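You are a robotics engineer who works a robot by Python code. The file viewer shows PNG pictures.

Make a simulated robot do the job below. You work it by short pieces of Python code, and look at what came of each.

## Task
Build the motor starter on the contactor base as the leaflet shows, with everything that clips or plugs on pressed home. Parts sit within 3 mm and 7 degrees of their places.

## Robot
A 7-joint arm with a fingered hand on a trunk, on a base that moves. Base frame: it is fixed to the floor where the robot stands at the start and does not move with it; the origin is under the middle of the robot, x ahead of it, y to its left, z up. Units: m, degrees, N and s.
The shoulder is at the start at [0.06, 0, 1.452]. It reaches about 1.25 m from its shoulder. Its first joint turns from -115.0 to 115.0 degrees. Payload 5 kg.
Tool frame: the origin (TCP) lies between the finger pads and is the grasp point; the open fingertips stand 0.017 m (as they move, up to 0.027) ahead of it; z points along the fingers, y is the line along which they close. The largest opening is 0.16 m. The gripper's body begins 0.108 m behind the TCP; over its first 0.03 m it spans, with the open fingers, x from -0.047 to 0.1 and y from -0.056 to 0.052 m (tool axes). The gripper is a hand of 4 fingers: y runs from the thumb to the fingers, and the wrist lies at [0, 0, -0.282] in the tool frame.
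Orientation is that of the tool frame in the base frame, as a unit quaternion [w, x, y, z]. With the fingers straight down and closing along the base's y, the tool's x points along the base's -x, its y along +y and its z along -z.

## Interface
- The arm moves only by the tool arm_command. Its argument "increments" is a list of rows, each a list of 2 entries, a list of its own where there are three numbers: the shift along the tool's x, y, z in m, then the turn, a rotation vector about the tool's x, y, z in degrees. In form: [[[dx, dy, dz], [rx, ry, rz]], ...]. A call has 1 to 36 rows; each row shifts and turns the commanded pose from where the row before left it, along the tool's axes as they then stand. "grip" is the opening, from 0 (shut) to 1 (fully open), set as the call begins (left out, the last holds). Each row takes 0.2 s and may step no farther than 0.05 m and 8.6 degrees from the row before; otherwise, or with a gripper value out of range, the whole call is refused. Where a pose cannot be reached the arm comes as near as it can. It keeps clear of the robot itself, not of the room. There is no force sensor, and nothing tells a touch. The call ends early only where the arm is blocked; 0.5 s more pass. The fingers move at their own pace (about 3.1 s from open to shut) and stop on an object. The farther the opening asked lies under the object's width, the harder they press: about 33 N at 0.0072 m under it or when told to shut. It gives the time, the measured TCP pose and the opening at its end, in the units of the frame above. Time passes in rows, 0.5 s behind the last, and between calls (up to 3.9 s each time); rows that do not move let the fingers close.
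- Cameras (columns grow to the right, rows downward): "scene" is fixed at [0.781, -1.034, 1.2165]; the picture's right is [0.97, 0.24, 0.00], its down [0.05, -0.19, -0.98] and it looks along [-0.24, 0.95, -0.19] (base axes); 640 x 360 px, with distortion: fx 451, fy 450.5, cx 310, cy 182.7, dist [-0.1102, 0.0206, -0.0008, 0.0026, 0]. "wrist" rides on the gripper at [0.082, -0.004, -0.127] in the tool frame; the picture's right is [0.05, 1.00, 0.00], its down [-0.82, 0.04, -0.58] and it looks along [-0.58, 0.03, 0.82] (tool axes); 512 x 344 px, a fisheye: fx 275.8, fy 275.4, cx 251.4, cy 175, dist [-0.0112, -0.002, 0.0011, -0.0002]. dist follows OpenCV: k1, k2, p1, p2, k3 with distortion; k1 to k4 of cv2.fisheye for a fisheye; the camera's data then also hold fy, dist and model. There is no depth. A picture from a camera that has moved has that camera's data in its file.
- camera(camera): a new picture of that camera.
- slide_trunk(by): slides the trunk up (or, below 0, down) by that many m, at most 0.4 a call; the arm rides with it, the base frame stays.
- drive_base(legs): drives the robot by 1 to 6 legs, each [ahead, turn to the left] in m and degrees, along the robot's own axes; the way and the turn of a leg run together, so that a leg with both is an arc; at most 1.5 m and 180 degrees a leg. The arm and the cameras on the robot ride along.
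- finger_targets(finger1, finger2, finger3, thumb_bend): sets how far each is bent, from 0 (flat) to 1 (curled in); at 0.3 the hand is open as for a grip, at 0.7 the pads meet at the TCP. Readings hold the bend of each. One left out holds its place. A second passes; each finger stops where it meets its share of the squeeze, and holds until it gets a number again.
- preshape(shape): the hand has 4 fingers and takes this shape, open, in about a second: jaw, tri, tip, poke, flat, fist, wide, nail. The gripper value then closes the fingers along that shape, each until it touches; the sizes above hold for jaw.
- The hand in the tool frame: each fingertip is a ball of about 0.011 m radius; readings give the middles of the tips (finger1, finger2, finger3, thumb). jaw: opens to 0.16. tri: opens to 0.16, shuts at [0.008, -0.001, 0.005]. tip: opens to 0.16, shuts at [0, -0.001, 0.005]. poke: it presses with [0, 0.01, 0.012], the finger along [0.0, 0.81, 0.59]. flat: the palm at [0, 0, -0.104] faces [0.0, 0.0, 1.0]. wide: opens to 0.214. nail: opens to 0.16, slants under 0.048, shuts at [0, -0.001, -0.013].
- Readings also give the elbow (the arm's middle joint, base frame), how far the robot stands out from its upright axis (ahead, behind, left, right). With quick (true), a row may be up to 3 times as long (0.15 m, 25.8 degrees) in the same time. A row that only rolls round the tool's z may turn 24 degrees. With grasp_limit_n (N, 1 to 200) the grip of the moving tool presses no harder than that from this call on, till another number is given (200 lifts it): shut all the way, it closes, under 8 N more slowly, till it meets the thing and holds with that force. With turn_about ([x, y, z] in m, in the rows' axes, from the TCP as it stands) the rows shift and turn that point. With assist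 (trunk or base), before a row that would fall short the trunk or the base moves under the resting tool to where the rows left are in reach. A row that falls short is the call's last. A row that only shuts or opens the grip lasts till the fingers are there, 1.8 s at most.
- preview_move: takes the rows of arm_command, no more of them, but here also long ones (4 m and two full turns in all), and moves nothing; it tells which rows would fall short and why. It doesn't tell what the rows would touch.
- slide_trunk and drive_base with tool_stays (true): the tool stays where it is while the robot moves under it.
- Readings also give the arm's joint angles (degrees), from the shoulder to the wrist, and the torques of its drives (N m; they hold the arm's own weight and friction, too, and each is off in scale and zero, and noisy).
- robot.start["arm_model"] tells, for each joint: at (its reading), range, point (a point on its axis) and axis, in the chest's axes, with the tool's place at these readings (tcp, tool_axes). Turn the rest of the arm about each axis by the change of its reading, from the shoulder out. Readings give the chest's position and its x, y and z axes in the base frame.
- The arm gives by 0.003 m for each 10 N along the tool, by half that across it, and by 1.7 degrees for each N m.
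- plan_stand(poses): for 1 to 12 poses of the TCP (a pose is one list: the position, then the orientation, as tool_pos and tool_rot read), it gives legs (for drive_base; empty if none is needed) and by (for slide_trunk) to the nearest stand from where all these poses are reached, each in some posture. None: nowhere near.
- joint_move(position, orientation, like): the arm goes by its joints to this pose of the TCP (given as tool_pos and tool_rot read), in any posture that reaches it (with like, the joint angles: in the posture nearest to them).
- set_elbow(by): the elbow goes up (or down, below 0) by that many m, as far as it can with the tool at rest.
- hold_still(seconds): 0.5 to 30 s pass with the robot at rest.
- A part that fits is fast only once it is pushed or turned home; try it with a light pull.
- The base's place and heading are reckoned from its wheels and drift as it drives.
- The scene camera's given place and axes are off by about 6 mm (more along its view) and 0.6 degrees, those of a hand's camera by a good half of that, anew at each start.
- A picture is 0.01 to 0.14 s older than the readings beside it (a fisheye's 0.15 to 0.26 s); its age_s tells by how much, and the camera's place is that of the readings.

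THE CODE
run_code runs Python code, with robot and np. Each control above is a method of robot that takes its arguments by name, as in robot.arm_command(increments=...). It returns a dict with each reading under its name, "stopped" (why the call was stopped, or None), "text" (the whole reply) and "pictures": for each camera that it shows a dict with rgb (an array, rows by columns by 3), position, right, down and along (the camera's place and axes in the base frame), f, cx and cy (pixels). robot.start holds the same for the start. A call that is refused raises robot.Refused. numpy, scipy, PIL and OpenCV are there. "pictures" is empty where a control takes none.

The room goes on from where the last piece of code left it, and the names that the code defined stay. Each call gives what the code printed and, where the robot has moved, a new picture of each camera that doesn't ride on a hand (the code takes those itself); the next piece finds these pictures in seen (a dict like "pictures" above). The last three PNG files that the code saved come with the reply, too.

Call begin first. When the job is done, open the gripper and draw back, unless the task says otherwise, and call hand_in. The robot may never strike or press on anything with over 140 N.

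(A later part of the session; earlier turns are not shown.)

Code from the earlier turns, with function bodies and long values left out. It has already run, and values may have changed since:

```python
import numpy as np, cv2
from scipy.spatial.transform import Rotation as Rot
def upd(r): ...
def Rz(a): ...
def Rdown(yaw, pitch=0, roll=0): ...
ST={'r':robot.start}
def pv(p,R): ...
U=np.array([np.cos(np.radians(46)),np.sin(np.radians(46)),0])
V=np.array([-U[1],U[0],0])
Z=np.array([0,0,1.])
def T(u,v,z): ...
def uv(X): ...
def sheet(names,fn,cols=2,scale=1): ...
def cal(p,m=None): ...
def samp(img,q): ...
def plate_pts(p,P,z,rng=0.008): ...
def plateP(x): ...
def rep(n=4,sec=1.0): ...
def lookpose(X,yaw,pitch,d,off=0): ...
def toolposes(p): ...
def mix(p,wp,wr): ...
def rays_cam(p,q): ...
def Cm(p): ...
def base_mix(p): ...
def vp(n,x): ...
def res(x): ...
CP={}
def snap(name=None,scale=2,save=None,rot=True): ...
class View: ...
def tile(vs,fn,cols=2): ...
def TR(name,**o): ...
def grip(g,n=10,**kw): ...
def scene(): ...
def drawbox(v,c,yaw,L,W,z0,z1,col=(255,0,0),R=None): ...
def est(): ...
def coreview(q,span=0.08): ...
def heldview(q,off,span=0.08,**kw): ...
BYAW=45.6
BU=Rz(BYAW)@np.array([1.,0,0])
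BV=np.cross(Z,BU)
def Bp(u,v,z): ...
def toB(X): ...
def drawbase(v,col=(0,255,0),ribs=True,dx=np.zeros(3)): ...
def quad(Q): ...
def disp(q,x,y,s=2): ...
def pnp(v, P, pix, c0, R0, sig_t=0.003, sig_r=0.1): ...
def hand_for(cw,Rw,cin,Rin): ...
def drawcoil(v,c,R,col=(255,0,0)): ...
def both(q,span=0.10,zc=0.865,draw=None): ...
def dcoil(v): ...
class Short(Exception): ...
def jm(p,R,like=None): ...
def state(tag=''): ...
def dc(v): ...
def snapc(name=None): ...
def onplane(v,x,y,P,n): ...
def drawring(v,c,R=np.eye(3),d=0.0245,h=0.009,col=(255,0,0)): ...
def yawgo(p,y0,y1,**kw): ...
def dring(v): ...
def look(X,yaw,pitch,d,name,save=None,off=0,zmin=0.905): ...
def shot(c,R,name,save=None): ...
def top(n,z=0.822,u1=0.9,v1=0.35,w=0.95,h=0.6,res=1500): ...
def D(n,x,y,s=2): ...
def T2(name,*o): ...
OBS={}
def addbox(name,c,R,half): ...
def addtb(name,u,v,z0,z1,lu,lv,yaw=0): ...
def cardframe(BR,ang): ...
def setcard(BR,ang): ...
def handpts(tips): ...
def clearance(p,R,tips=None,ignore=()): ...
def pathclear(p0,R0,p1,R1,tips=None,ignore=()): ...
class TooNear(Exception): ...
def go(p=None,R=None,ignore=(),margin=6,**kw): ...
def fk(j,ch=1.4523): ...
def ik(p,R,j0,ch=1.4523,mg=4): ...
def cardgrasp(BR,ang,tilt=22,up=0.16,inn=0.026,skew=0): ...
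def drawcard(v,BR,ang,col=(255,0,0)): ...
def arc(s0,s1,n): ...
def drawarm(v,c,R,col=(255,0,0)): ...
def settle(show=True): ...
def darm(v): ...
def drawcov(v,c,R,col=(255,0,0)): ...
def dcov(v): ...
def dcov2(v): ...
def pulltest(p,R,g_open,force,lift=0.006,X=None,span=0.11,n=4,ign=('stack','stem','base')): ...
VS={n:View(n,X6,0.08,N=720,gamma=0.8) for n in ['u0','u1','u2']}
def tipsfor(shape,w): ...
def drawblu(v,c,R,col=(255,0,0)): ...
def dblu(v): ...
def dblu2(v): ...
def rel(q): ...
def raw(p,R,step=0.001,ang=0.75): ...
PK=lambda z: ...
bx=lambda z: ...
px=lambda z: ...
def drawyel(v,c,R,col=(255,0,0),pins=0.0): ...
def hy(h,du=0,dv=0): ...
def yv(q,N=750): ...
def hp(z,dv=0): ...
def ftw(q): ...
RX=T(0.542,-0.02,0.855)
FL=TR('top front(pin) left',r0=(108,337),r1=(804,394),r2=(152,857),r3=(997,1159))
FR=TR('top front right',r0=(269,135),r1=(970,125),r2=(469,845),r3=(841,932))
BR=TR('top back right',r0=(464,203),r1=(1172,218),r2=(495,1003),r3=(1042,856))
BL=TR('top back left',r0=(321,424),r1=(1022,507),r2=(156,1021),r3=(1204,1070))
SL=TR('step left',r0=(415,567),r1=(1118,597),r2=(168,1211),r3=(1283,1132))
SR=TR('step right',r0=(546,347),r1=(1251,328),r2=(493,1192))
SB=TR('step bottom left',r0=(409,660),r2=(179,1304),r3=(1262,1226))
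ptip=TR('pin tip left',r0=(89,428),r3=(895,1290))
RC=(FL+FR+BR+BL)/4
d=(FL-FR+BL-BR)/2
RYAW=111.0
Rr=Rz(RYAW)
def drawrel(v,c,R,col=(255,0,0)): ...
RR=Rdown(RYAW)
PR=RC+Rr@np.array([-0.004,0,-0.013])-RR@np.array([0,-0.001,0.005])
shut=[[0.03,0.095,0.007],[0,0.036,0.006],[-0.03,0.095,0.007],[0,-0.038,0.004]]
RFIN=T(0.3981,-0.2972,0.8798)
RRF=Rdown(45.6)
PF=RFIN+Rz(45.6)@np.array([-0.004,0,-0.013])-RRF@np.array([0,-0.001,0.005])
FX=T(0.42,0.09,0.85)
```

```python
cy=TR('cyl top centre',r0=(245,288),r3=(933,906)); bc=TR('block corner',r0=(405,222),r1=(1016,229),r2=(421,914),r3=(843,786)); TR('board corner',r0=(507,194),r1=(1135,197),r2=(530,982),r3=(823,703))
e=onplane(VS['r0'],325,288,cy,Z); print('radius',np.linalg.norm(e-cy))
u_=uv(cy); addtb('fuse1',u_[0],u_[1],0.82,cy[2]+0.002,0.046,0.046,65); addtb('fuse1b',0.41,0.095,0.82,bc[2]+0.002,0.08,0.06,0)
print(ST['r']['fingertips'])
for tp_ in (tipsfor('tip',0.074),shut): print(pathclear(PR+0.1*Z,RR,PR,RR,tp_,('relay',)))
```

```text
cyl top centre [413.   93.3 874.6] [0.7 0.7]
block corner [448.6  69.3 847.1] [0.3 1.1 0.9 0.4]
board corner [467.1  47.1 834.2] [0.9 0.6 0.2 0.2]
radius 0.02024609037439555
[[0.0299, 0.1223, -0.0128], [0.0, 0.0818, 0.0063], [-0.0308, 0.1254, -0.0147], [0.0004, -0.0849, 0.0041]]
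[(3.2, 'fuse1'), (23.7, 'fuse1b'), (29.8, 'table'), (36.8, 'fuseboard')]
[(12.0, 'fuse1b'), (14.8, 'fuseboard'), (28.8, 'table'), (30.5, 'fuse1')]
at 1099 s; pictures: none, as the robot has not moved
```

```python
PR=PR+0.001*Z
grip(0.47,8,grasp_limit_n=25)
go(PR+0.12*Z,RR,quiet=True); print(ST['r']['joint angles']); go(PR+0.04*Z,RR,step=0.015,quiet=True,ignore=('relay',)); q=settle()
v1=View(q,RC-0.02*Z,0.13,N=750,gamma=0.9); drawrel(v1,RC,Rr)
go(PR,RR,step=0.008,quiet=True,ignore=('relay',),margin=2); q=settle(); state()
for i in (1,3): print(np.round(Rr.T@(q['t']+q['R']@np.array(ST['r']['fingertips'][i])-RC)*1000,1))
v2=View(q,RC-0.02*Z,0.13,N=750,gamma=0.9); drawrel(v2,RC,Rr); tile([v1,v2],'a.png',2)
```

```text
[-38.7, 53.2, 12.2, 123.5, -68.2, 10.7, -87.2]
est-cmd mm [-0.1  0.8 -0.5] rot [-0.1   0.09 -0.13]
est-cmd mm [0.3 1.  0.4] rot [-0.13  0.14 -0.12]
 cmd z 869.3 w 0.0751 [-0.0003, 0.0483, 0.0062] [-0.0005, -0.0507, 0.0042] [2.22, -41.3, -2.12, -0.57, -0.36, -0.03, -0.41]
[ -2.5  49.5 -12.8]
[ -2.5 -49.5 -10.9]
at 1109 s; pictures: scene, a.png
```

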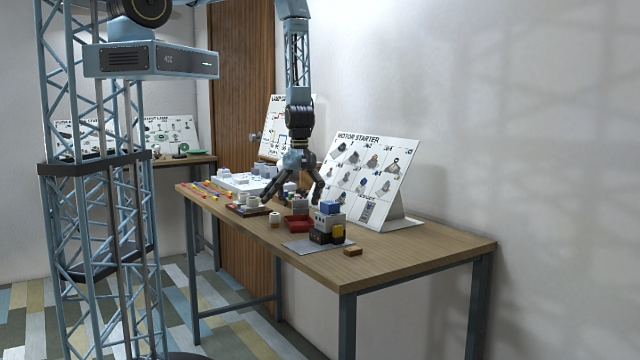

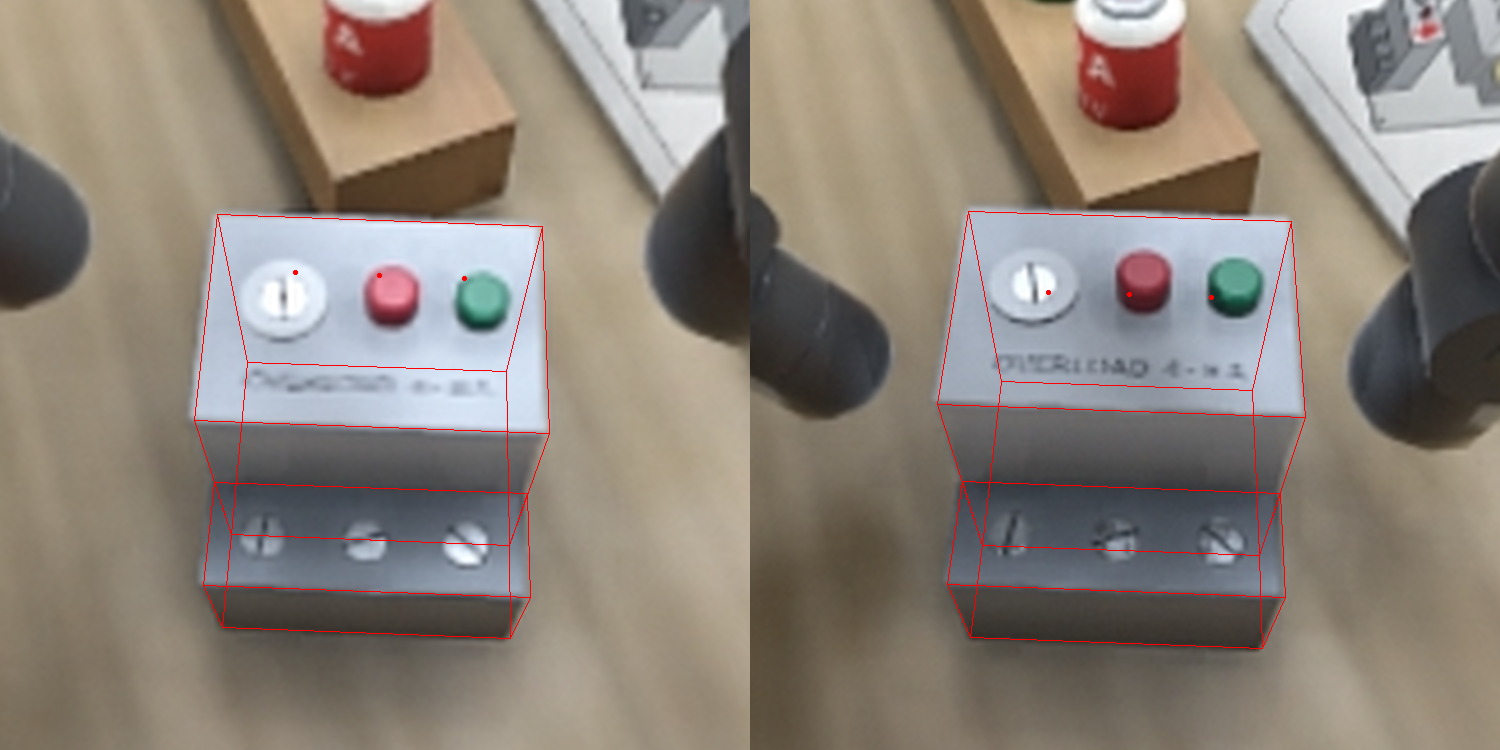

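```python
PR2=PR+Rr@np.array([-0.002,0,-0.0005])
go(PR2,RR,quiet=True,ignore=('relay',),margin=2); grip(0,8,grasp_limit_n=25); upd(robot.hold_still(seconds=2)); state('shut'); print(ST['r']['fingertips']); q=snap()
v1=View(q,RC-0.02*Z,0.13,N=750,gamma=0.9); drawrel(v1,RC,Rr)
go(PR2+0.015*Z,RR,step=0.003,quiet=True,ignore=('relay',),margin=2); go(PR2+0.07*Z,RR,step=0.01,quiet=True,ignore=('relay',),margin=2); q=settle(); state()
v2=View(q,RC+0.05*Z,0.13,N=750,gamma=0.9); drawrel(v2,RC+0.07*Z,Rr); tile([v1,v2],'a.png',2)
```

```text
shut cmd z 868.8 w 0.0485 [0.0, 0.0344, 0.0063] [-0.0002, -0.0374, 0.0029] [1.81, -42.37, -1.87, 0.49, -0.35, 0.06, -0.11]
[[0.0296, 0.1007, 0.0035], [0.0, 0.0344, 0.0063], [-0.0294, 0.0948, 0.0045], [-0.0002, -0.0374, 0.0029]]
est-cmd mm [0.2 1.1 0.2] rot [-0.08  0.13 -0.14]
 cmd z 938.8 w 0.0485 [0.0, 0.0344, 0.0063] [-0.0002, -0.0374, 0.0029] [2.2, -40.02, 1.16, -1.41, -0.17, 0.26, -0.18]
at 1118 s; pictures: scene, a.png
```

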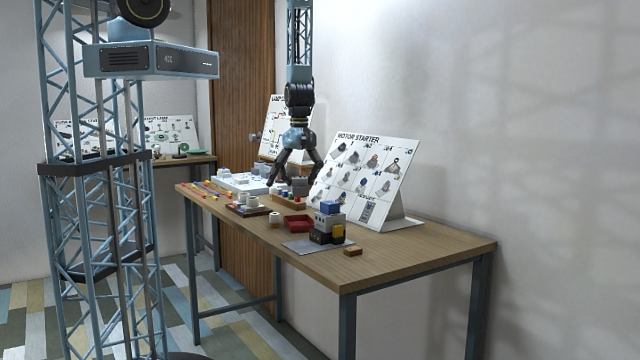

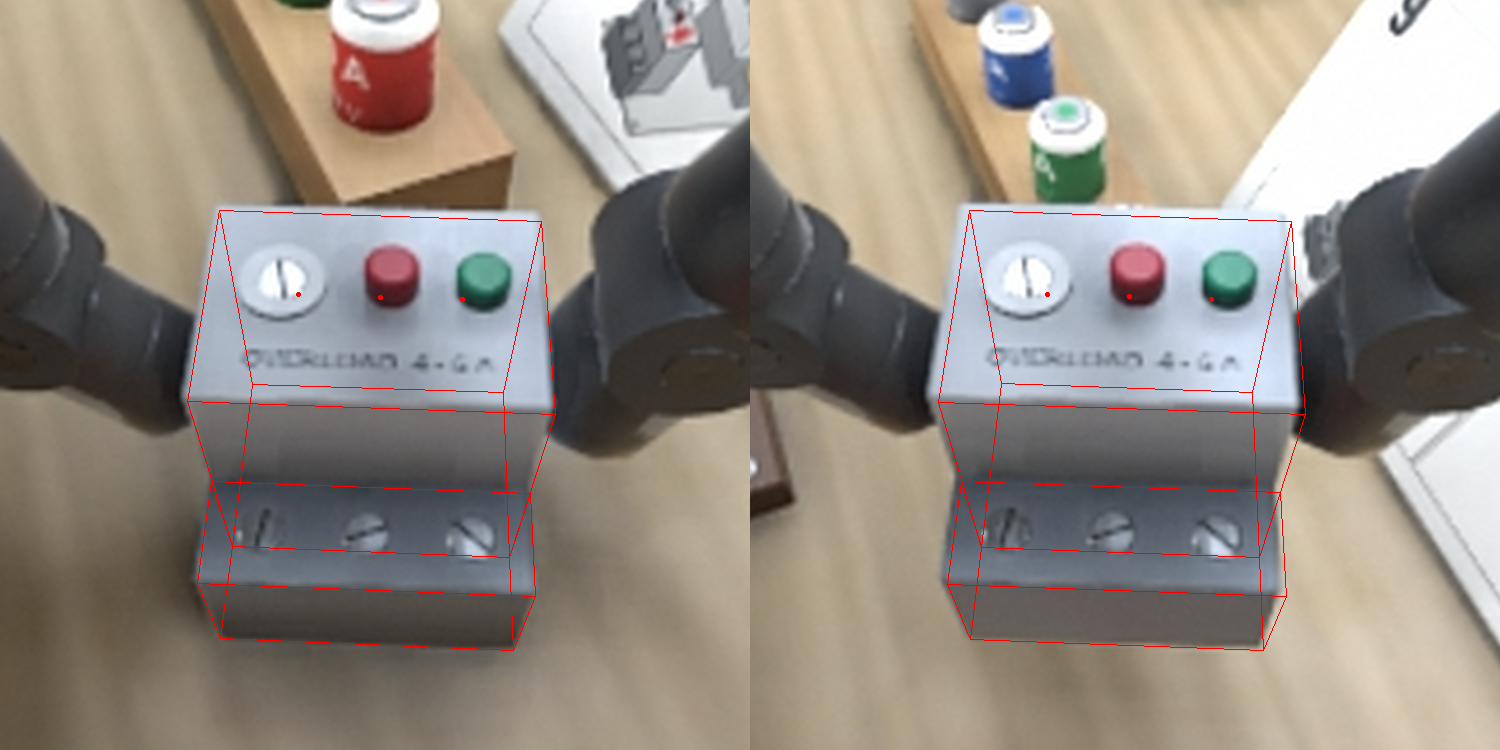

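```python
del OBS['relay']
go(PR2+0.13*Z,RR,quiet=True); go(T(0.40,-0.17,1.0),Rdown(70),step=0.02,ang=4,quiet=True); go(T(0.345,-0.297,0.99),RRF,step=0.02,ang=4,quiet=True); print(ST['r']['joint angles'])
go(T(0.345,-0.297,0.93),RRF,step=0.015,quiet=True); q=settle(); state(); snap('rl0',save='b.png')
c_g=q['R'].T@(T(0.3495,-0.297,0.9375)-q['t'])
v=View(q,T(0.345,-0.297,0.915),0.10,N=1000,gamma=0.9); VS['rh']=v; tile([v],'a.png',1); qr=q
```

```text
[-24.9, 53.7, -18.7, 136.9, -59.5, -17.2, -63.9]
est-cmd mm [-0.7  1.6  0.1] rot [-0.26  0.04 -0.19]
 cmd z 930.0 w 0.0483 [0.0002, 0.0328, 0.0057] [0.0, -0.0367, 0.0043] [1.05, -37.37, -5.26, 3.34, -0.07, 0.13, -0.28]
at 1125 s; pictures: scene, b.png, a.png
```

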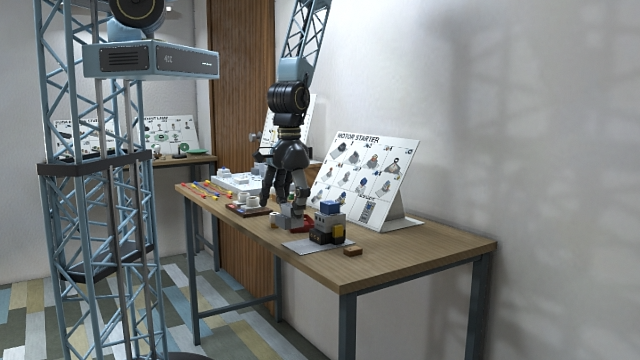

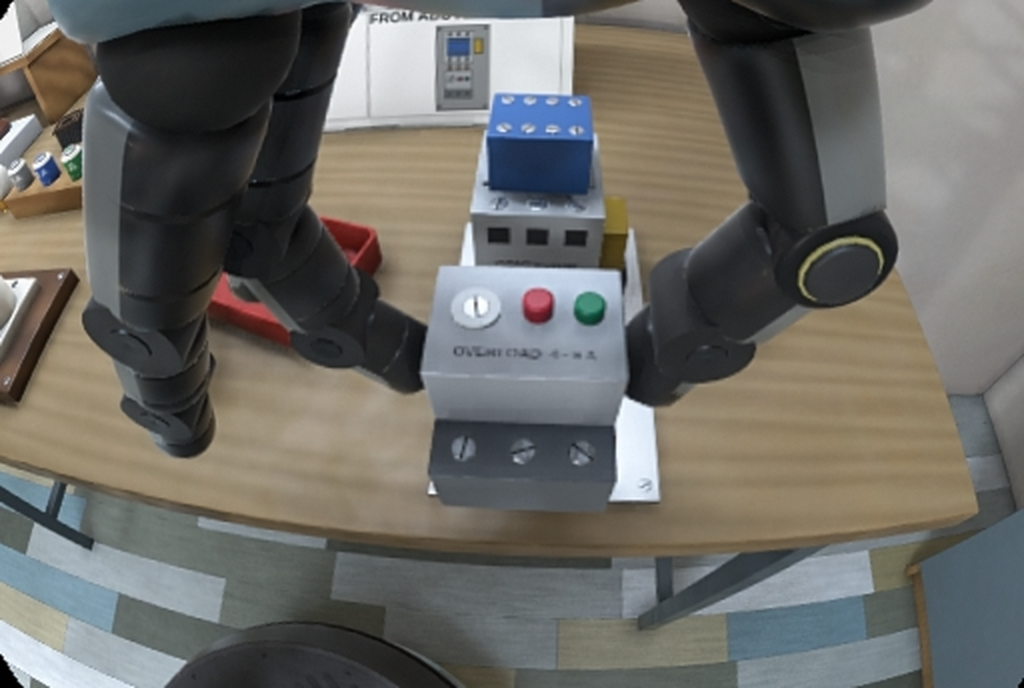

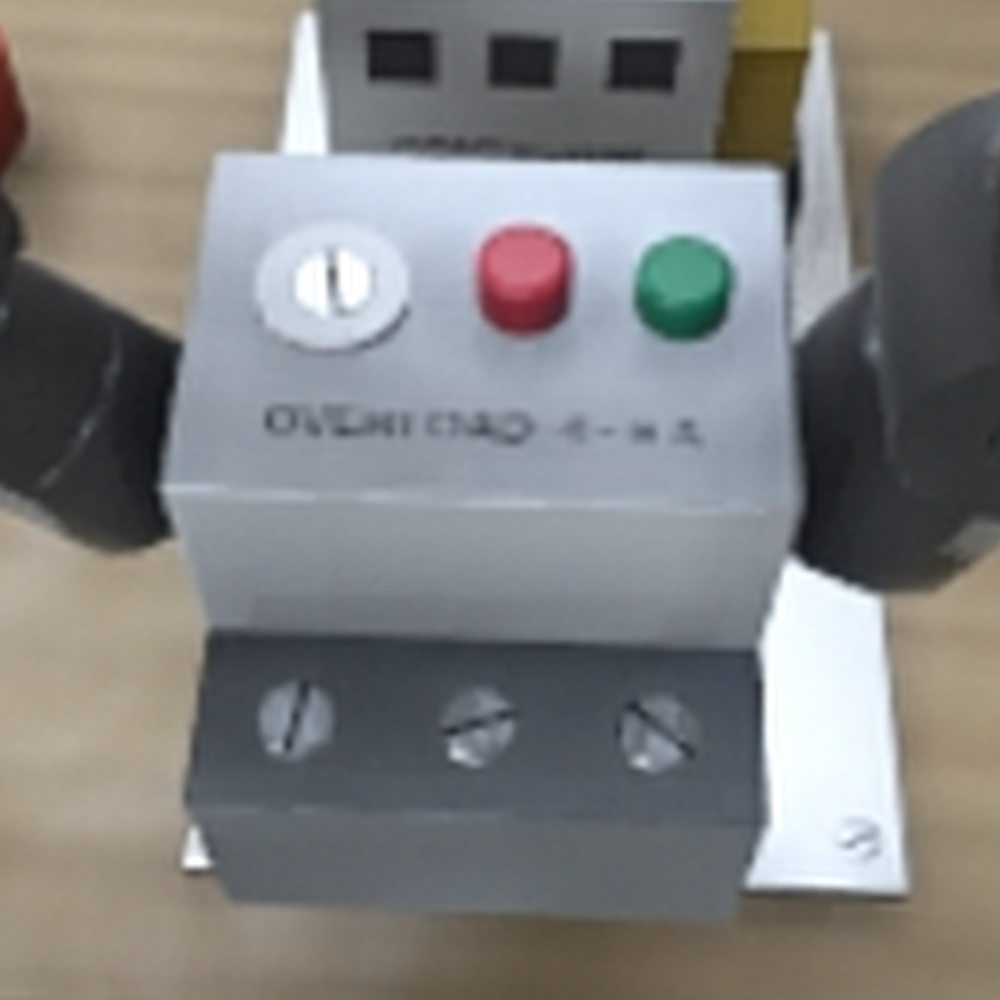

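```python
PRL=[[.0186,.027,0],[.0186,-.027,0],[-.0186,-.027,0],[-.0186,.027,0],[-.0186,.027,-.026],[-.0186,-.027,-.026],[-.0366,.027,-.026],[-.0366,-.027,-.026],[-.0366,.027,-.0543],[-.0366,-.027,-.0543]]
pix=[(215,152),(782,170),(804,512),(161,488),(210,626),(760,650),(186,803),(768,826),(229,900),(737,921)]
c0=RR.T@(RC-(PR2+np.array([0,0,0.0003])+0.001*V)); R0=RR.T@Rr
cinR,RinR=pnp(VS['rh'],PRL,pix,c0,R0,sig_t=0.001,sig_r=0.03); print(c0,cinR)
go(T(0.335,-0.36,0.90),RRF,step=0.015,quiet=True); q=settle(); snap('sk0')
SKX=T(0.4167,-0.297,0.8408)
v=View(q,SKX,0.10,N=900,gamma=0.55,gain=1.2); VS['sk0']=v
v2=View(q,SKX,0.10,N=900,gamma=0.55,gain=1.2); drawbase(v2,ribs=False); v2.dot(np.array([SKX+a*0.017*BV for a in (-1,0,1)]),(255,0,0)); tile([v,v2],'a.png',2)
```

```text
dt mm [-0.17  1.18 -1.07] drot deg [ 0.94 -0.19  0.35] rms px 2.3 sd [0.16 0.09 0.24] [0.23 0.22 0.17]
[-0.0051 -0.0014 -0.0072] [-0.0053 -0.0002 -0.0083]
est-cmd mm [-0.3  1.3  0.3] rot [-0.23  0.06 -0.19]
at 1127 s; pictures: scene, a.png
```

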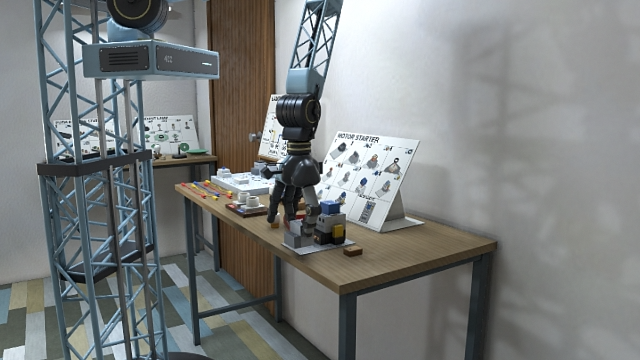

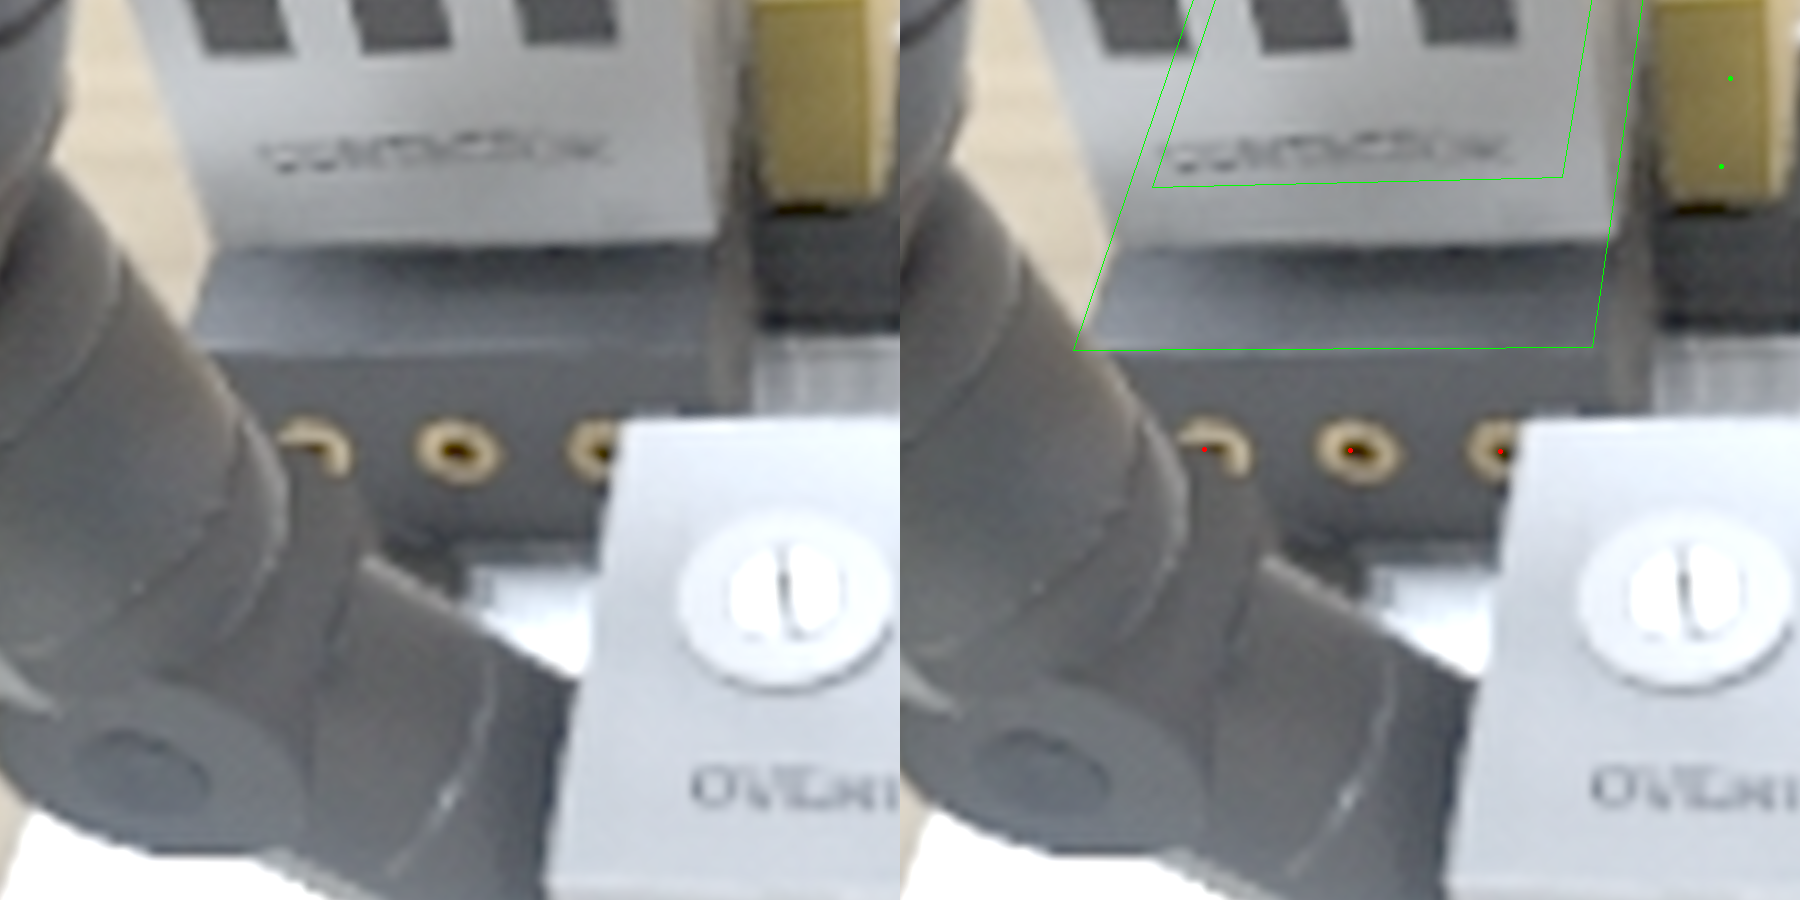

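```python
SKM=T(0.4167,-0.2979,0.8408); RB3=Rz(BYAW)
def relw(s,dz=0,dv=0): 
    c=SKM-(0.0186+s)*BU+dv*BV; c[2]=0.8798+dz; return c
def hr(s,dz=0,dv=0):
    p,R=hand_for(relw(s,dz,dv),RB3,cinR,RinR); return p-0.0012*V+0.0003*U, Rz(0.19)@R
p,R=hr(0.022,0.03); go(p,R,step=0.012,quiet=True)
p,R=hr(0.022,0.004); go(p,R,step=0.006,quiet=True,margin=3); q=settle(); state()
def rstate(q):
    cw=q['t']+q['R']@cinR; Rw=q['R']@RinR; pm=cw+Rw@np.array([0.0316,0,-0.0393])
    print('   pin tip - socket',np.round(RB3.T@(pm-SKM)*1000,1),'rot',np.round(np.degrees(Rot.from_matrix(RB3.T@Rw).as_rotvec()),2)); return cw,Rw
def rv(q,N=800):
    cw,Rw=rstate(q); v=View(q,T(0.405,-0.298,0.875),0.13,N=N,gamma=0.75); drawrel(v,cw,Rw); drawcov(v,Bp(0.0003,-0.0005,0.901),RB3,(0,0,255)); return v
tile([rv(q,1000)],'a.png',1)
```

```text
est-cmd mm [-0.4  0.9  0.4] rot [ 0.01  0.11 -0.21]
 cmd z 875.6 w 0.0483 [0.0002, 0.0328, 0.0057] [0.0, -0.0367, 0.0043] [2.5, -39.22, -3.88, 3.87, -0.38, 0.2, -0.35]
   pin tip - socket [-9.2 -0.3  4. ] rot [ 0.01  0.11 -0.02]
at 1131 s; pictures: scene, a.png
```

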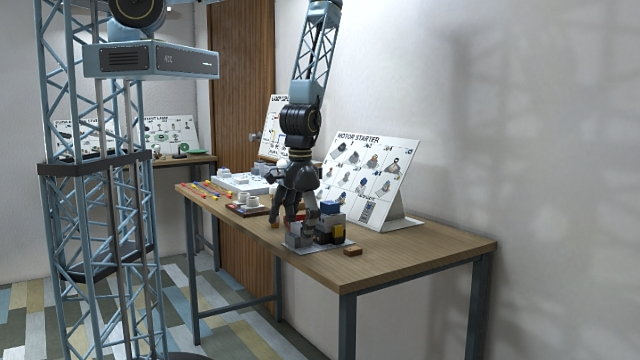

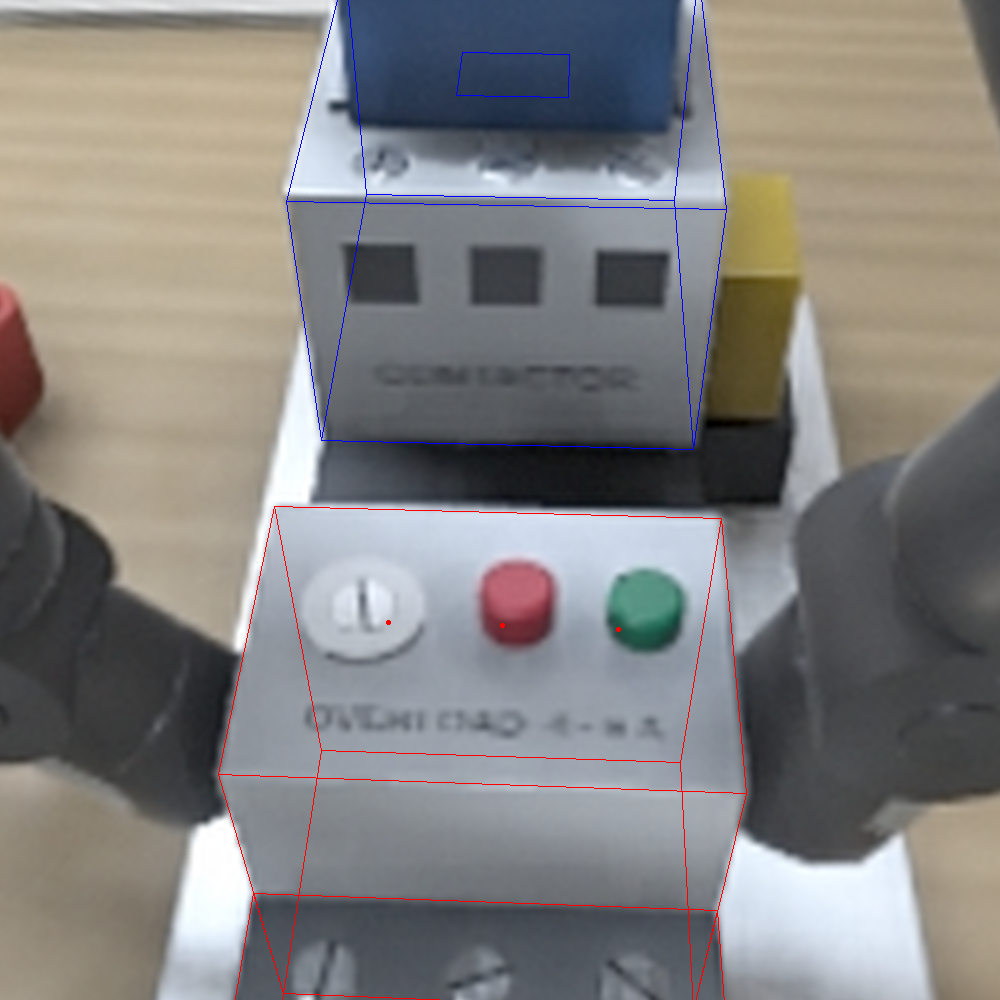

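```python
for dz in (0.002,0.001,0.0,-0.001,-0.002):
    p,R=hr(0.020,dz,0.0002); q=raw(p,R); state(); rstate(q)
```

```text
cmd z 873.6 w 0.0483 [0.0002, 0.0328, 0.0057] [0.0, -0.0367, 0.0043] [0.9, -39.6, -4.74, 3.05, -0.17, -0.17, -0.12]
   pin tip - socket [-7.4  0.6  1.7] rot [ 0.02  0.22 -0.11]
 cmd z 872.6 w 0.0483 [0.0002, 0.0328, 0.0057] [0.0, -0.0367, 0.0043] [2.16, -39.28, -3.51, 4.24, -0.18, 0.11, -0.07]
   pin tip - socket [-7.7  0.7  1.3] rot [ 0.02  0.22 -0.11]
 cmd z 871.6 w 0.0483 [0.0002, 0.0328, 0.0057] [0.0, -0.0367, 0.0043] [2.23, -39.28, -4.81, 2.43, -0.25, -0.08, -0.27]
   pin tip - socket [-7.2  1.3 -0.4] rot [ 0.06  0.2  -0.07]
 cmd z 870.6 w 0.0483 [0.0002, 0.0328, 0.0057] [0.0, -0.0367, 0.0043] [2.1, -37.06, -4.8, 3.21, -0.47, 0.01, -0.05]
   pin tip - socket [-7.1  1.4 -0.4] rot [ 0.04  0.2  -0.08]
 cmd z 869.6 w 0.0483 [0.0002, 0.0328, 0.0057] [0.0, -0.0367, 0.0043] [1.86, -38.6, -3.65, 1.71, -0.3, -0.28, -0.27]
   pin tip - socket [-8.5  1.5 -1.1] rot [-0.1   0.17 -0.12]
at 1136 s; pictures: scene
```

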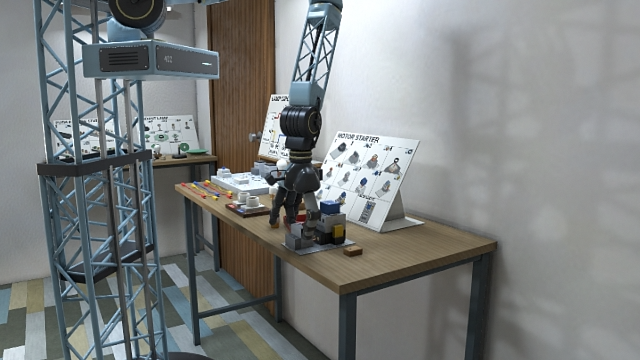

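```python
p,R=hr(0.0165,-0.0008,0.0002); q=raw(p,R); state(); q=settle()
cw,Rw=rstate(q); v=View(q,T(0.41,-0.298,0.885),0.10,N=1100,gamma=0.75); VS['al']=v; tile([v],'a.png',1)
```

```text
cmd z 870.8 w 0.0481 [0.0002, 0.0328, 0.0057] [0.0, -0.0367, 0.0043] [2.27, -39.46, -2.86, 1.52, -0.35, -0.03, 0.01]
est-cmd mm [-0.6  0.8  0.9] rot [-0.05  0.13 -0.21]
   pin tip - socket [-3.9 -0.2 -0.3] rot [-0.05  0.12 -0.02]
at 1138 s; pictures: scene, a.png
```

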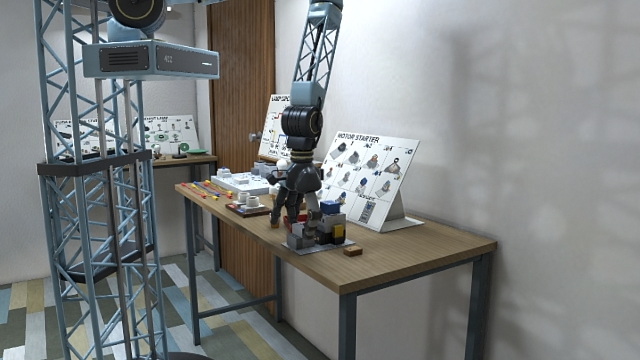

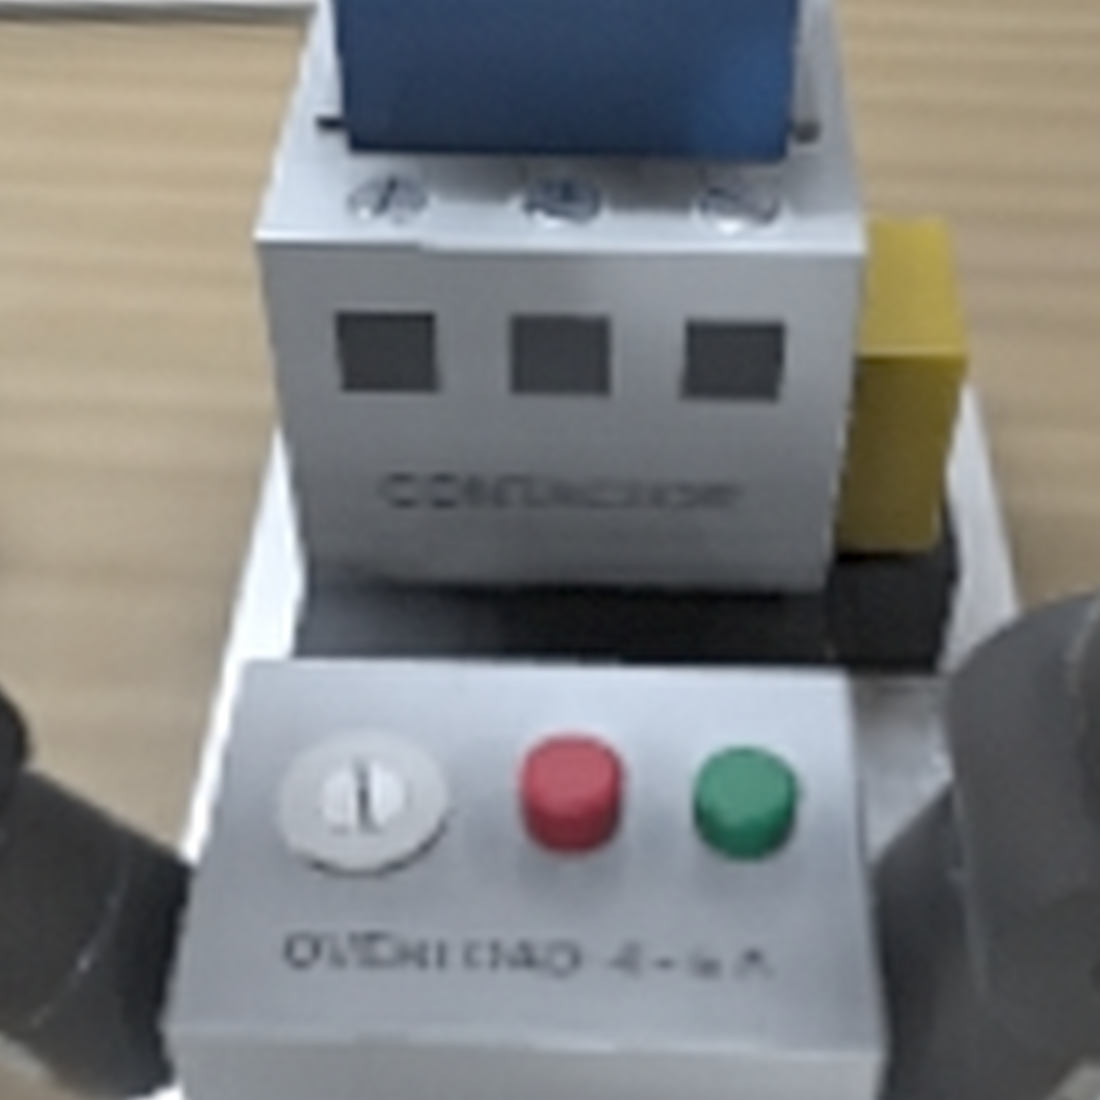

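```python
v=VS['al']
def mid(a,b,z):
    A=toB(onplane(v,a[0],a[1],np.array([0,0,z]),Z)); B=toB(onplane(v,b[0],b[1],np.array([0,0,z]),Z)); print(np.round((A+B)/2*1000,1),round(np.linalg.norm(A-B)*1000,1),round(np.degrees(np.arctan2((A-B)[1],(A-B)[0]))-90,2))
mid((256,240),(864,253),0.901); mid((306,582),(824,594),0.857); mid((296,655),(829,665),0.857); mid((246,657),(848,673),0.8798); mid((163,1026),(886,1050),0.8798)
```

```text
[-30.6  -0.6 901. ] 57.5 -0.13
[-32.4  -1.2 857. ] 57.3 0.26
[-43.2  -1.4 857. ] 56.7 0.7
[-64.7  -0.7 879.8] 53.8 0.1
[-102.2   -0.7  879.8] 53.9 0.1
at 1138 s; pictures: none, as the robot has not moved
```

```python
for s in (0.013,0.011,0.009,0.007):
    p,R=hr(s,-0.0006,-0.0001); q=raw(p,R); state(); rstate(q)
tile([rv(q,1000)],'a.png',1)
```

```text
cmd z 871.0 w 0.0481 [0.0002, 0.0328, 0.0057] [0.0, -0.0367, 0.0043] [2.64, -39.3, -3.63, 2.56, -0.27, 0.15, -0.21]
   pin tip - socket [ 0.2  0.5 -0.7] rot [-0.02  0.21 -0.06]
 cmd z 871.0 w 0.0481 [0.0002, 0.0328, 0.0057] [0.0, -0.0367, 0.0043] [1.9, -39.31, -3.88, 2.43, -0.22, -0.18, -0.24]
   pin tip - socket [1.4 1.6 0.1] rot [ 0.07  0.25 -0.16]
 cmd z 871.0 w 0.0481 [0.0002, 0.0328, 0.0057] [0.0, -0.0367, 0.0043] [1.91, -38.47, -3.34, 3.2, -0.35, -0.2, -0.14]
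   pin tip - socket [ 3.4  0.6 -0.4] rot [ 0.    0.26 -0.12]
 cmd z 871.0 w 0.0481 [0.0002, 0.0328, 0.0057] [0.0, -0.0367, 0.0043] [1.38, -39.01, -3.15, 1.82, -0.38, -0.37, -0.15]
   pin tip - socket [ 5.9  0.5 -0.4] rot [ 0.    0.17 -0.2 ]
   pin tip - socket [ 5.9  0.5 -0.4] rot [ 0.    0.17 -0.2 ]
at 1143 s; pictures: scene, a.png
```

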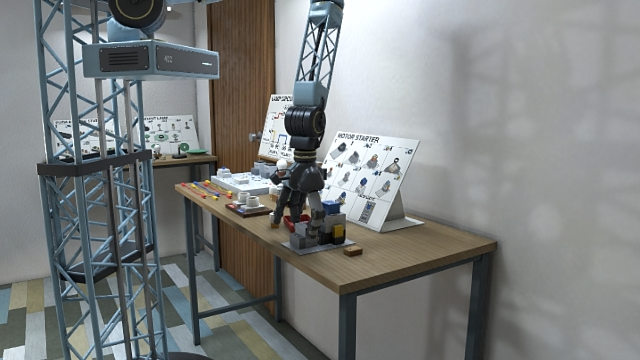

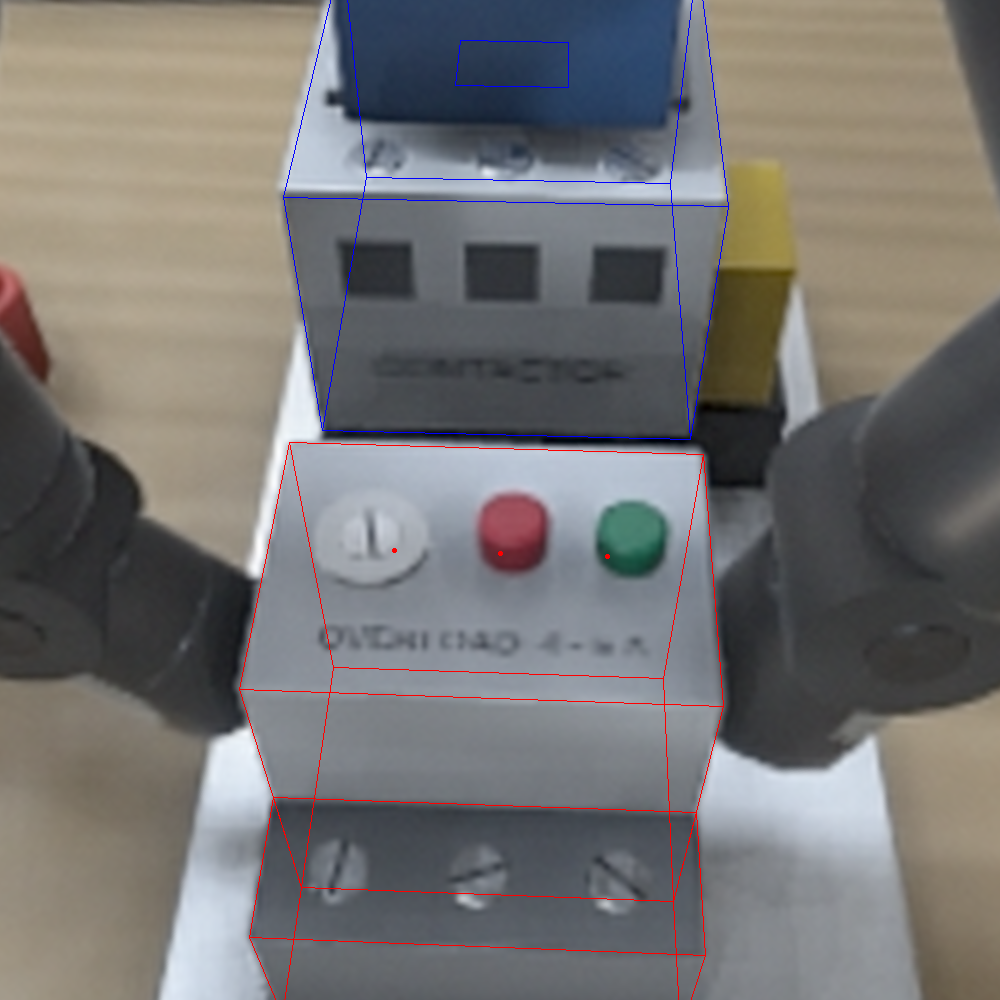

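```python
for s in (0.004,0.002,0.0005,-0.001):
    p,R=hr(s,-0.0006,-0.0001); q=raw(p,R); state(); rstate(q)
    if abs(ST['r']['joint torques'][5])>2.2: break
tile([rv(q,1000)],'a.png',1)
```

```text
cmd z 871.0 w 0.0488 [0.0002, 0.0328, 0.0057] [0.0, -0.0367, 0.0043] [0.85, -38.8, -3.34, 2.34, -0.44, -0.57, -0.34]
   pin tip - socket [ 9.  -0.2 -0.3] rot [-0.07  0.16 -0.17]
 cmd z 871.0 w 0.0488 [0.0002, 0.0328, 0.0057] [0.0, -0.0367, 0.0043] [2.45, -39.47, -3.1, 1.69, -0.48, 0.13, -0.15]
   pin tip - socket [11.   0.4 -0.4] rot [ 0.05  0.21 -0.15]
 cmd z 871.0 w 0.0488 [0.0002, 0.0328, 0.0057] [0.0, -0.0367, 0.0043] [2.81, -38.41, -4.06, 1.85, -0.37, 0.03, -0.19]
   pin tip - socket [11.9  0.2 -0.7] rot [-0.01  0.2  -0.1 ]
 cmd z 871.0 w 0.0488 [0.0002, 0.0328, 0.0057] [0.0, -0.0367, 0.0043] [0.22, -40.34, -2.83, 0.51, -0.23, -0.73, -0.3]
   pin tip - socket [13.   0.7  0.8] rot [-0.09  0.19 -0.19]
   pin tip - socket [13.   0.7  0.8] rot [-0.09  0.19 -0.19]
at 1148 s; pictures: scene, a.png
```

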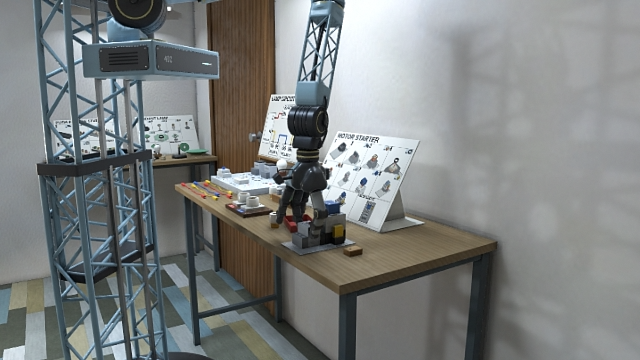

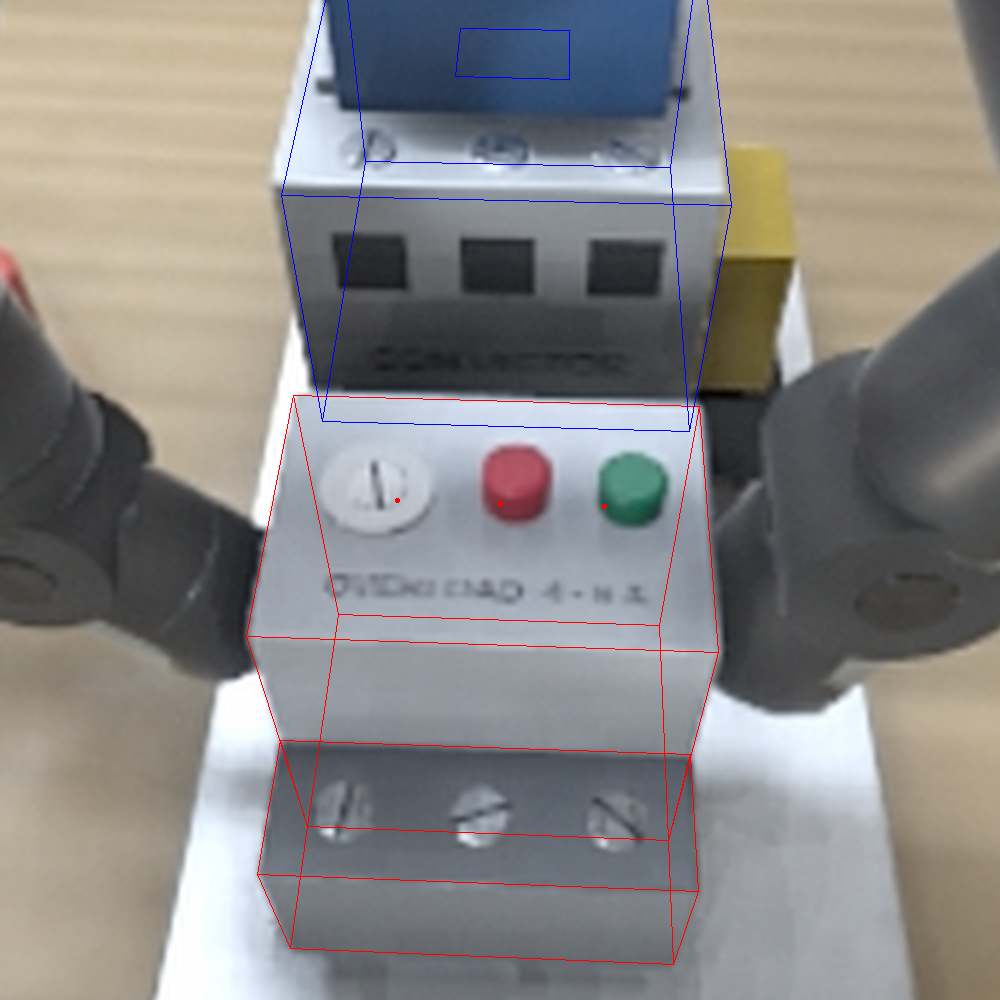

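```python
p,R=hr(-0.002,-0.001,-0.0001); q=raw(p,R); state(); rstate(q)
p,R=hr(-0.0008,-0.001,-0.0001); q=raw(p,R); grip(0.48,10,grasp_limit_n=200); state('open'); print(ST['r']['fingertips'])
go(p+0.07*Z,R,step=0.008,quiet=True,ignore=('tray',)); addtb('relay',0.398,-0.2979,0.825,0.886,0.038,0.055,-0.4); addtb('relstep',0.3705,-0.2977,0.825,0.854,0.018,0.055,-0.4)
q=settle(); v1=View(q,T(0.405,-0.298,0.865),0.13,N=800,gamma=0.75); drawrel(v1,relw(0),RB3)
go(T(0.50,-0.30,1.0),RRF,quiet=True); q=settle(); snap('rtop'); v2=View(q,T(0.415,-0.298,0.865),0.13,N=800,gamma=0.6,gain=1.1); tile([v1,v2],'a.png',2)
```

```text
cmd z 870.6 w 0.0488 [0.0002, 0.0328, 0.0057] [0.0, -0.0367, 0.0043] [1.95, -41.41, -2.09, 0.41, -0.43, -1.1, -0.23]
   pin tip - socket [13.1  0.8  0.8] rot [-0.1   0.22 -0.19]
open cmd z 870.6 w 0.0763 [-0.0005, 0.049, 0.0057] [0.0004, -0.0511, 0.0037] [1.69, -40.01, -4.88, 2.81, -0.28, -0.09, -0.23]
[[0.0302, 0.123, -0.016], [-0.0005, 0.049, 0.0057], [-0.0301, 0.1252, -0.0146], [0.0004, -0.0511, 0.0037]]
est-cmd mm [-0.7  0.8  0.3] rot [-0.05  0.04 -0.2 ]
est-cmd mm [-0.1  0.7  0.4] rot [-0.05 -0.11 -0.13]
at 1158 s; pictures: scene, a.png
```

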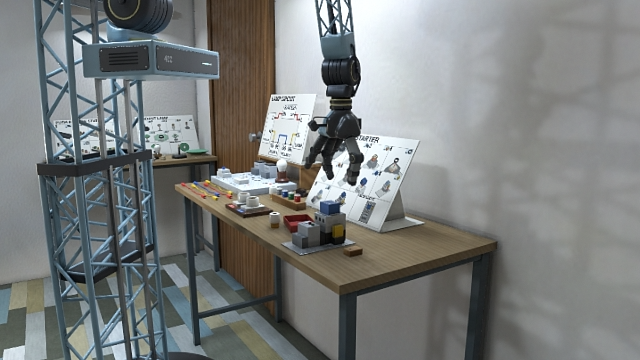

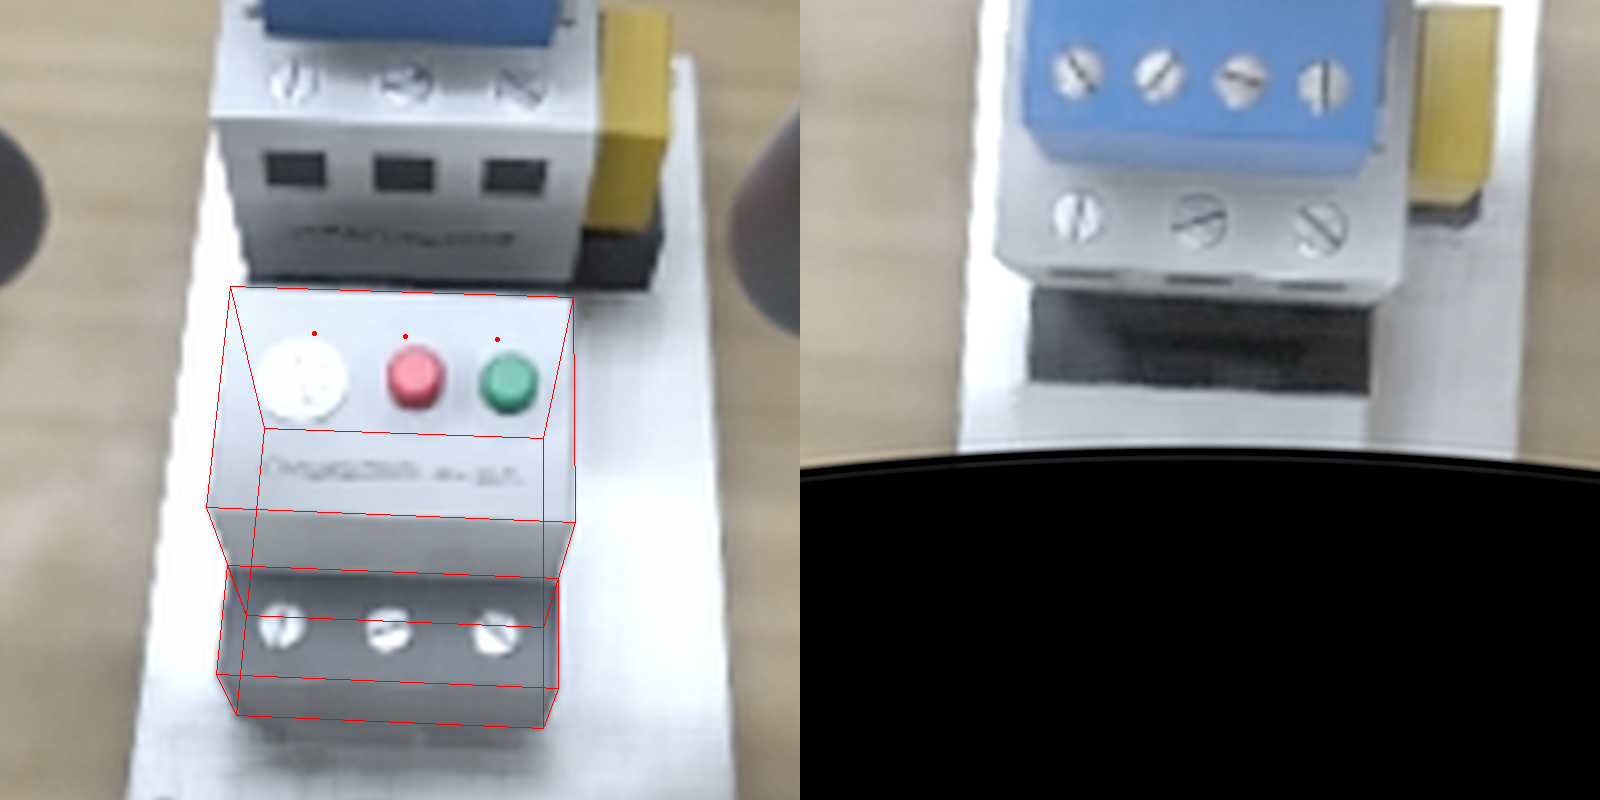

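```python
def force(t0,pt=None):
    j=np.array(ST['r']['joint angles'],float); p0=fk(j)[0]
    J=np.array([(fk(j+np.eye(7)[i]*0.01)[0]-p0)/np.radians(0.01) for i in range(7)])
    w=np.array([1/0.7,1/0.8,1/0.7,1/0.7,1/0.15,1/0.2,1/0.15]); d=np.array(ST['r']['joint torques'])-t0
    return np.round(uv(np.linalg.lstsq(J*w[:,None],d*w,rcond=None)[0]),1)
def tq(n=4):
    a=[]
    for i in range(n): upd(robot.hold_still(seconds=0.5)); a.append(ST['r']['joint torques'])
    return np.mean(a,0)
grip(0.09,10); print(ST['r']['fingertips'])
RPU=Rdown(45.6+2.5,0)
def hu(g,z=0.852): 
    c=SKM-(0.0552+0.0115+g)*BU; c[2]=z; return c+0.0003*V
print(pathclear(hu(0.012,0.95),RPU,hu(0.012),RPU),pathclear(hu(0.012),RPU,hu(-0.003),RPU))
go(T(0.36,-0.298,1.0),RPU,quiet=True); pv(hu(0.012),RPU)
```

```text
[[0.0294, 0.1253, -0.0154], [0.0002, 0.0168, 0.0062], [-0.0294, 0.1233, -0.0148], [0.0, -0.0199, 0.0038]]
[(9.3, 'relstep'), (9.8, 'plate'), (13.3, 'table'), (26.3, 'relay')] [(-5.6, 'relstep'), (9.8, 'plate'), (11.4, 'relay'), (13.3, 'table')]
every row is in reach
fingertips at the last pose, as now bent (base frame): [[0.334, 0.099, 0.867], [0.433, 0.05, 0.846], [0.375, 0.143, 0.867], [0.461, 0.024, 0.848]]
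at 1163 s; pictures: scene
```

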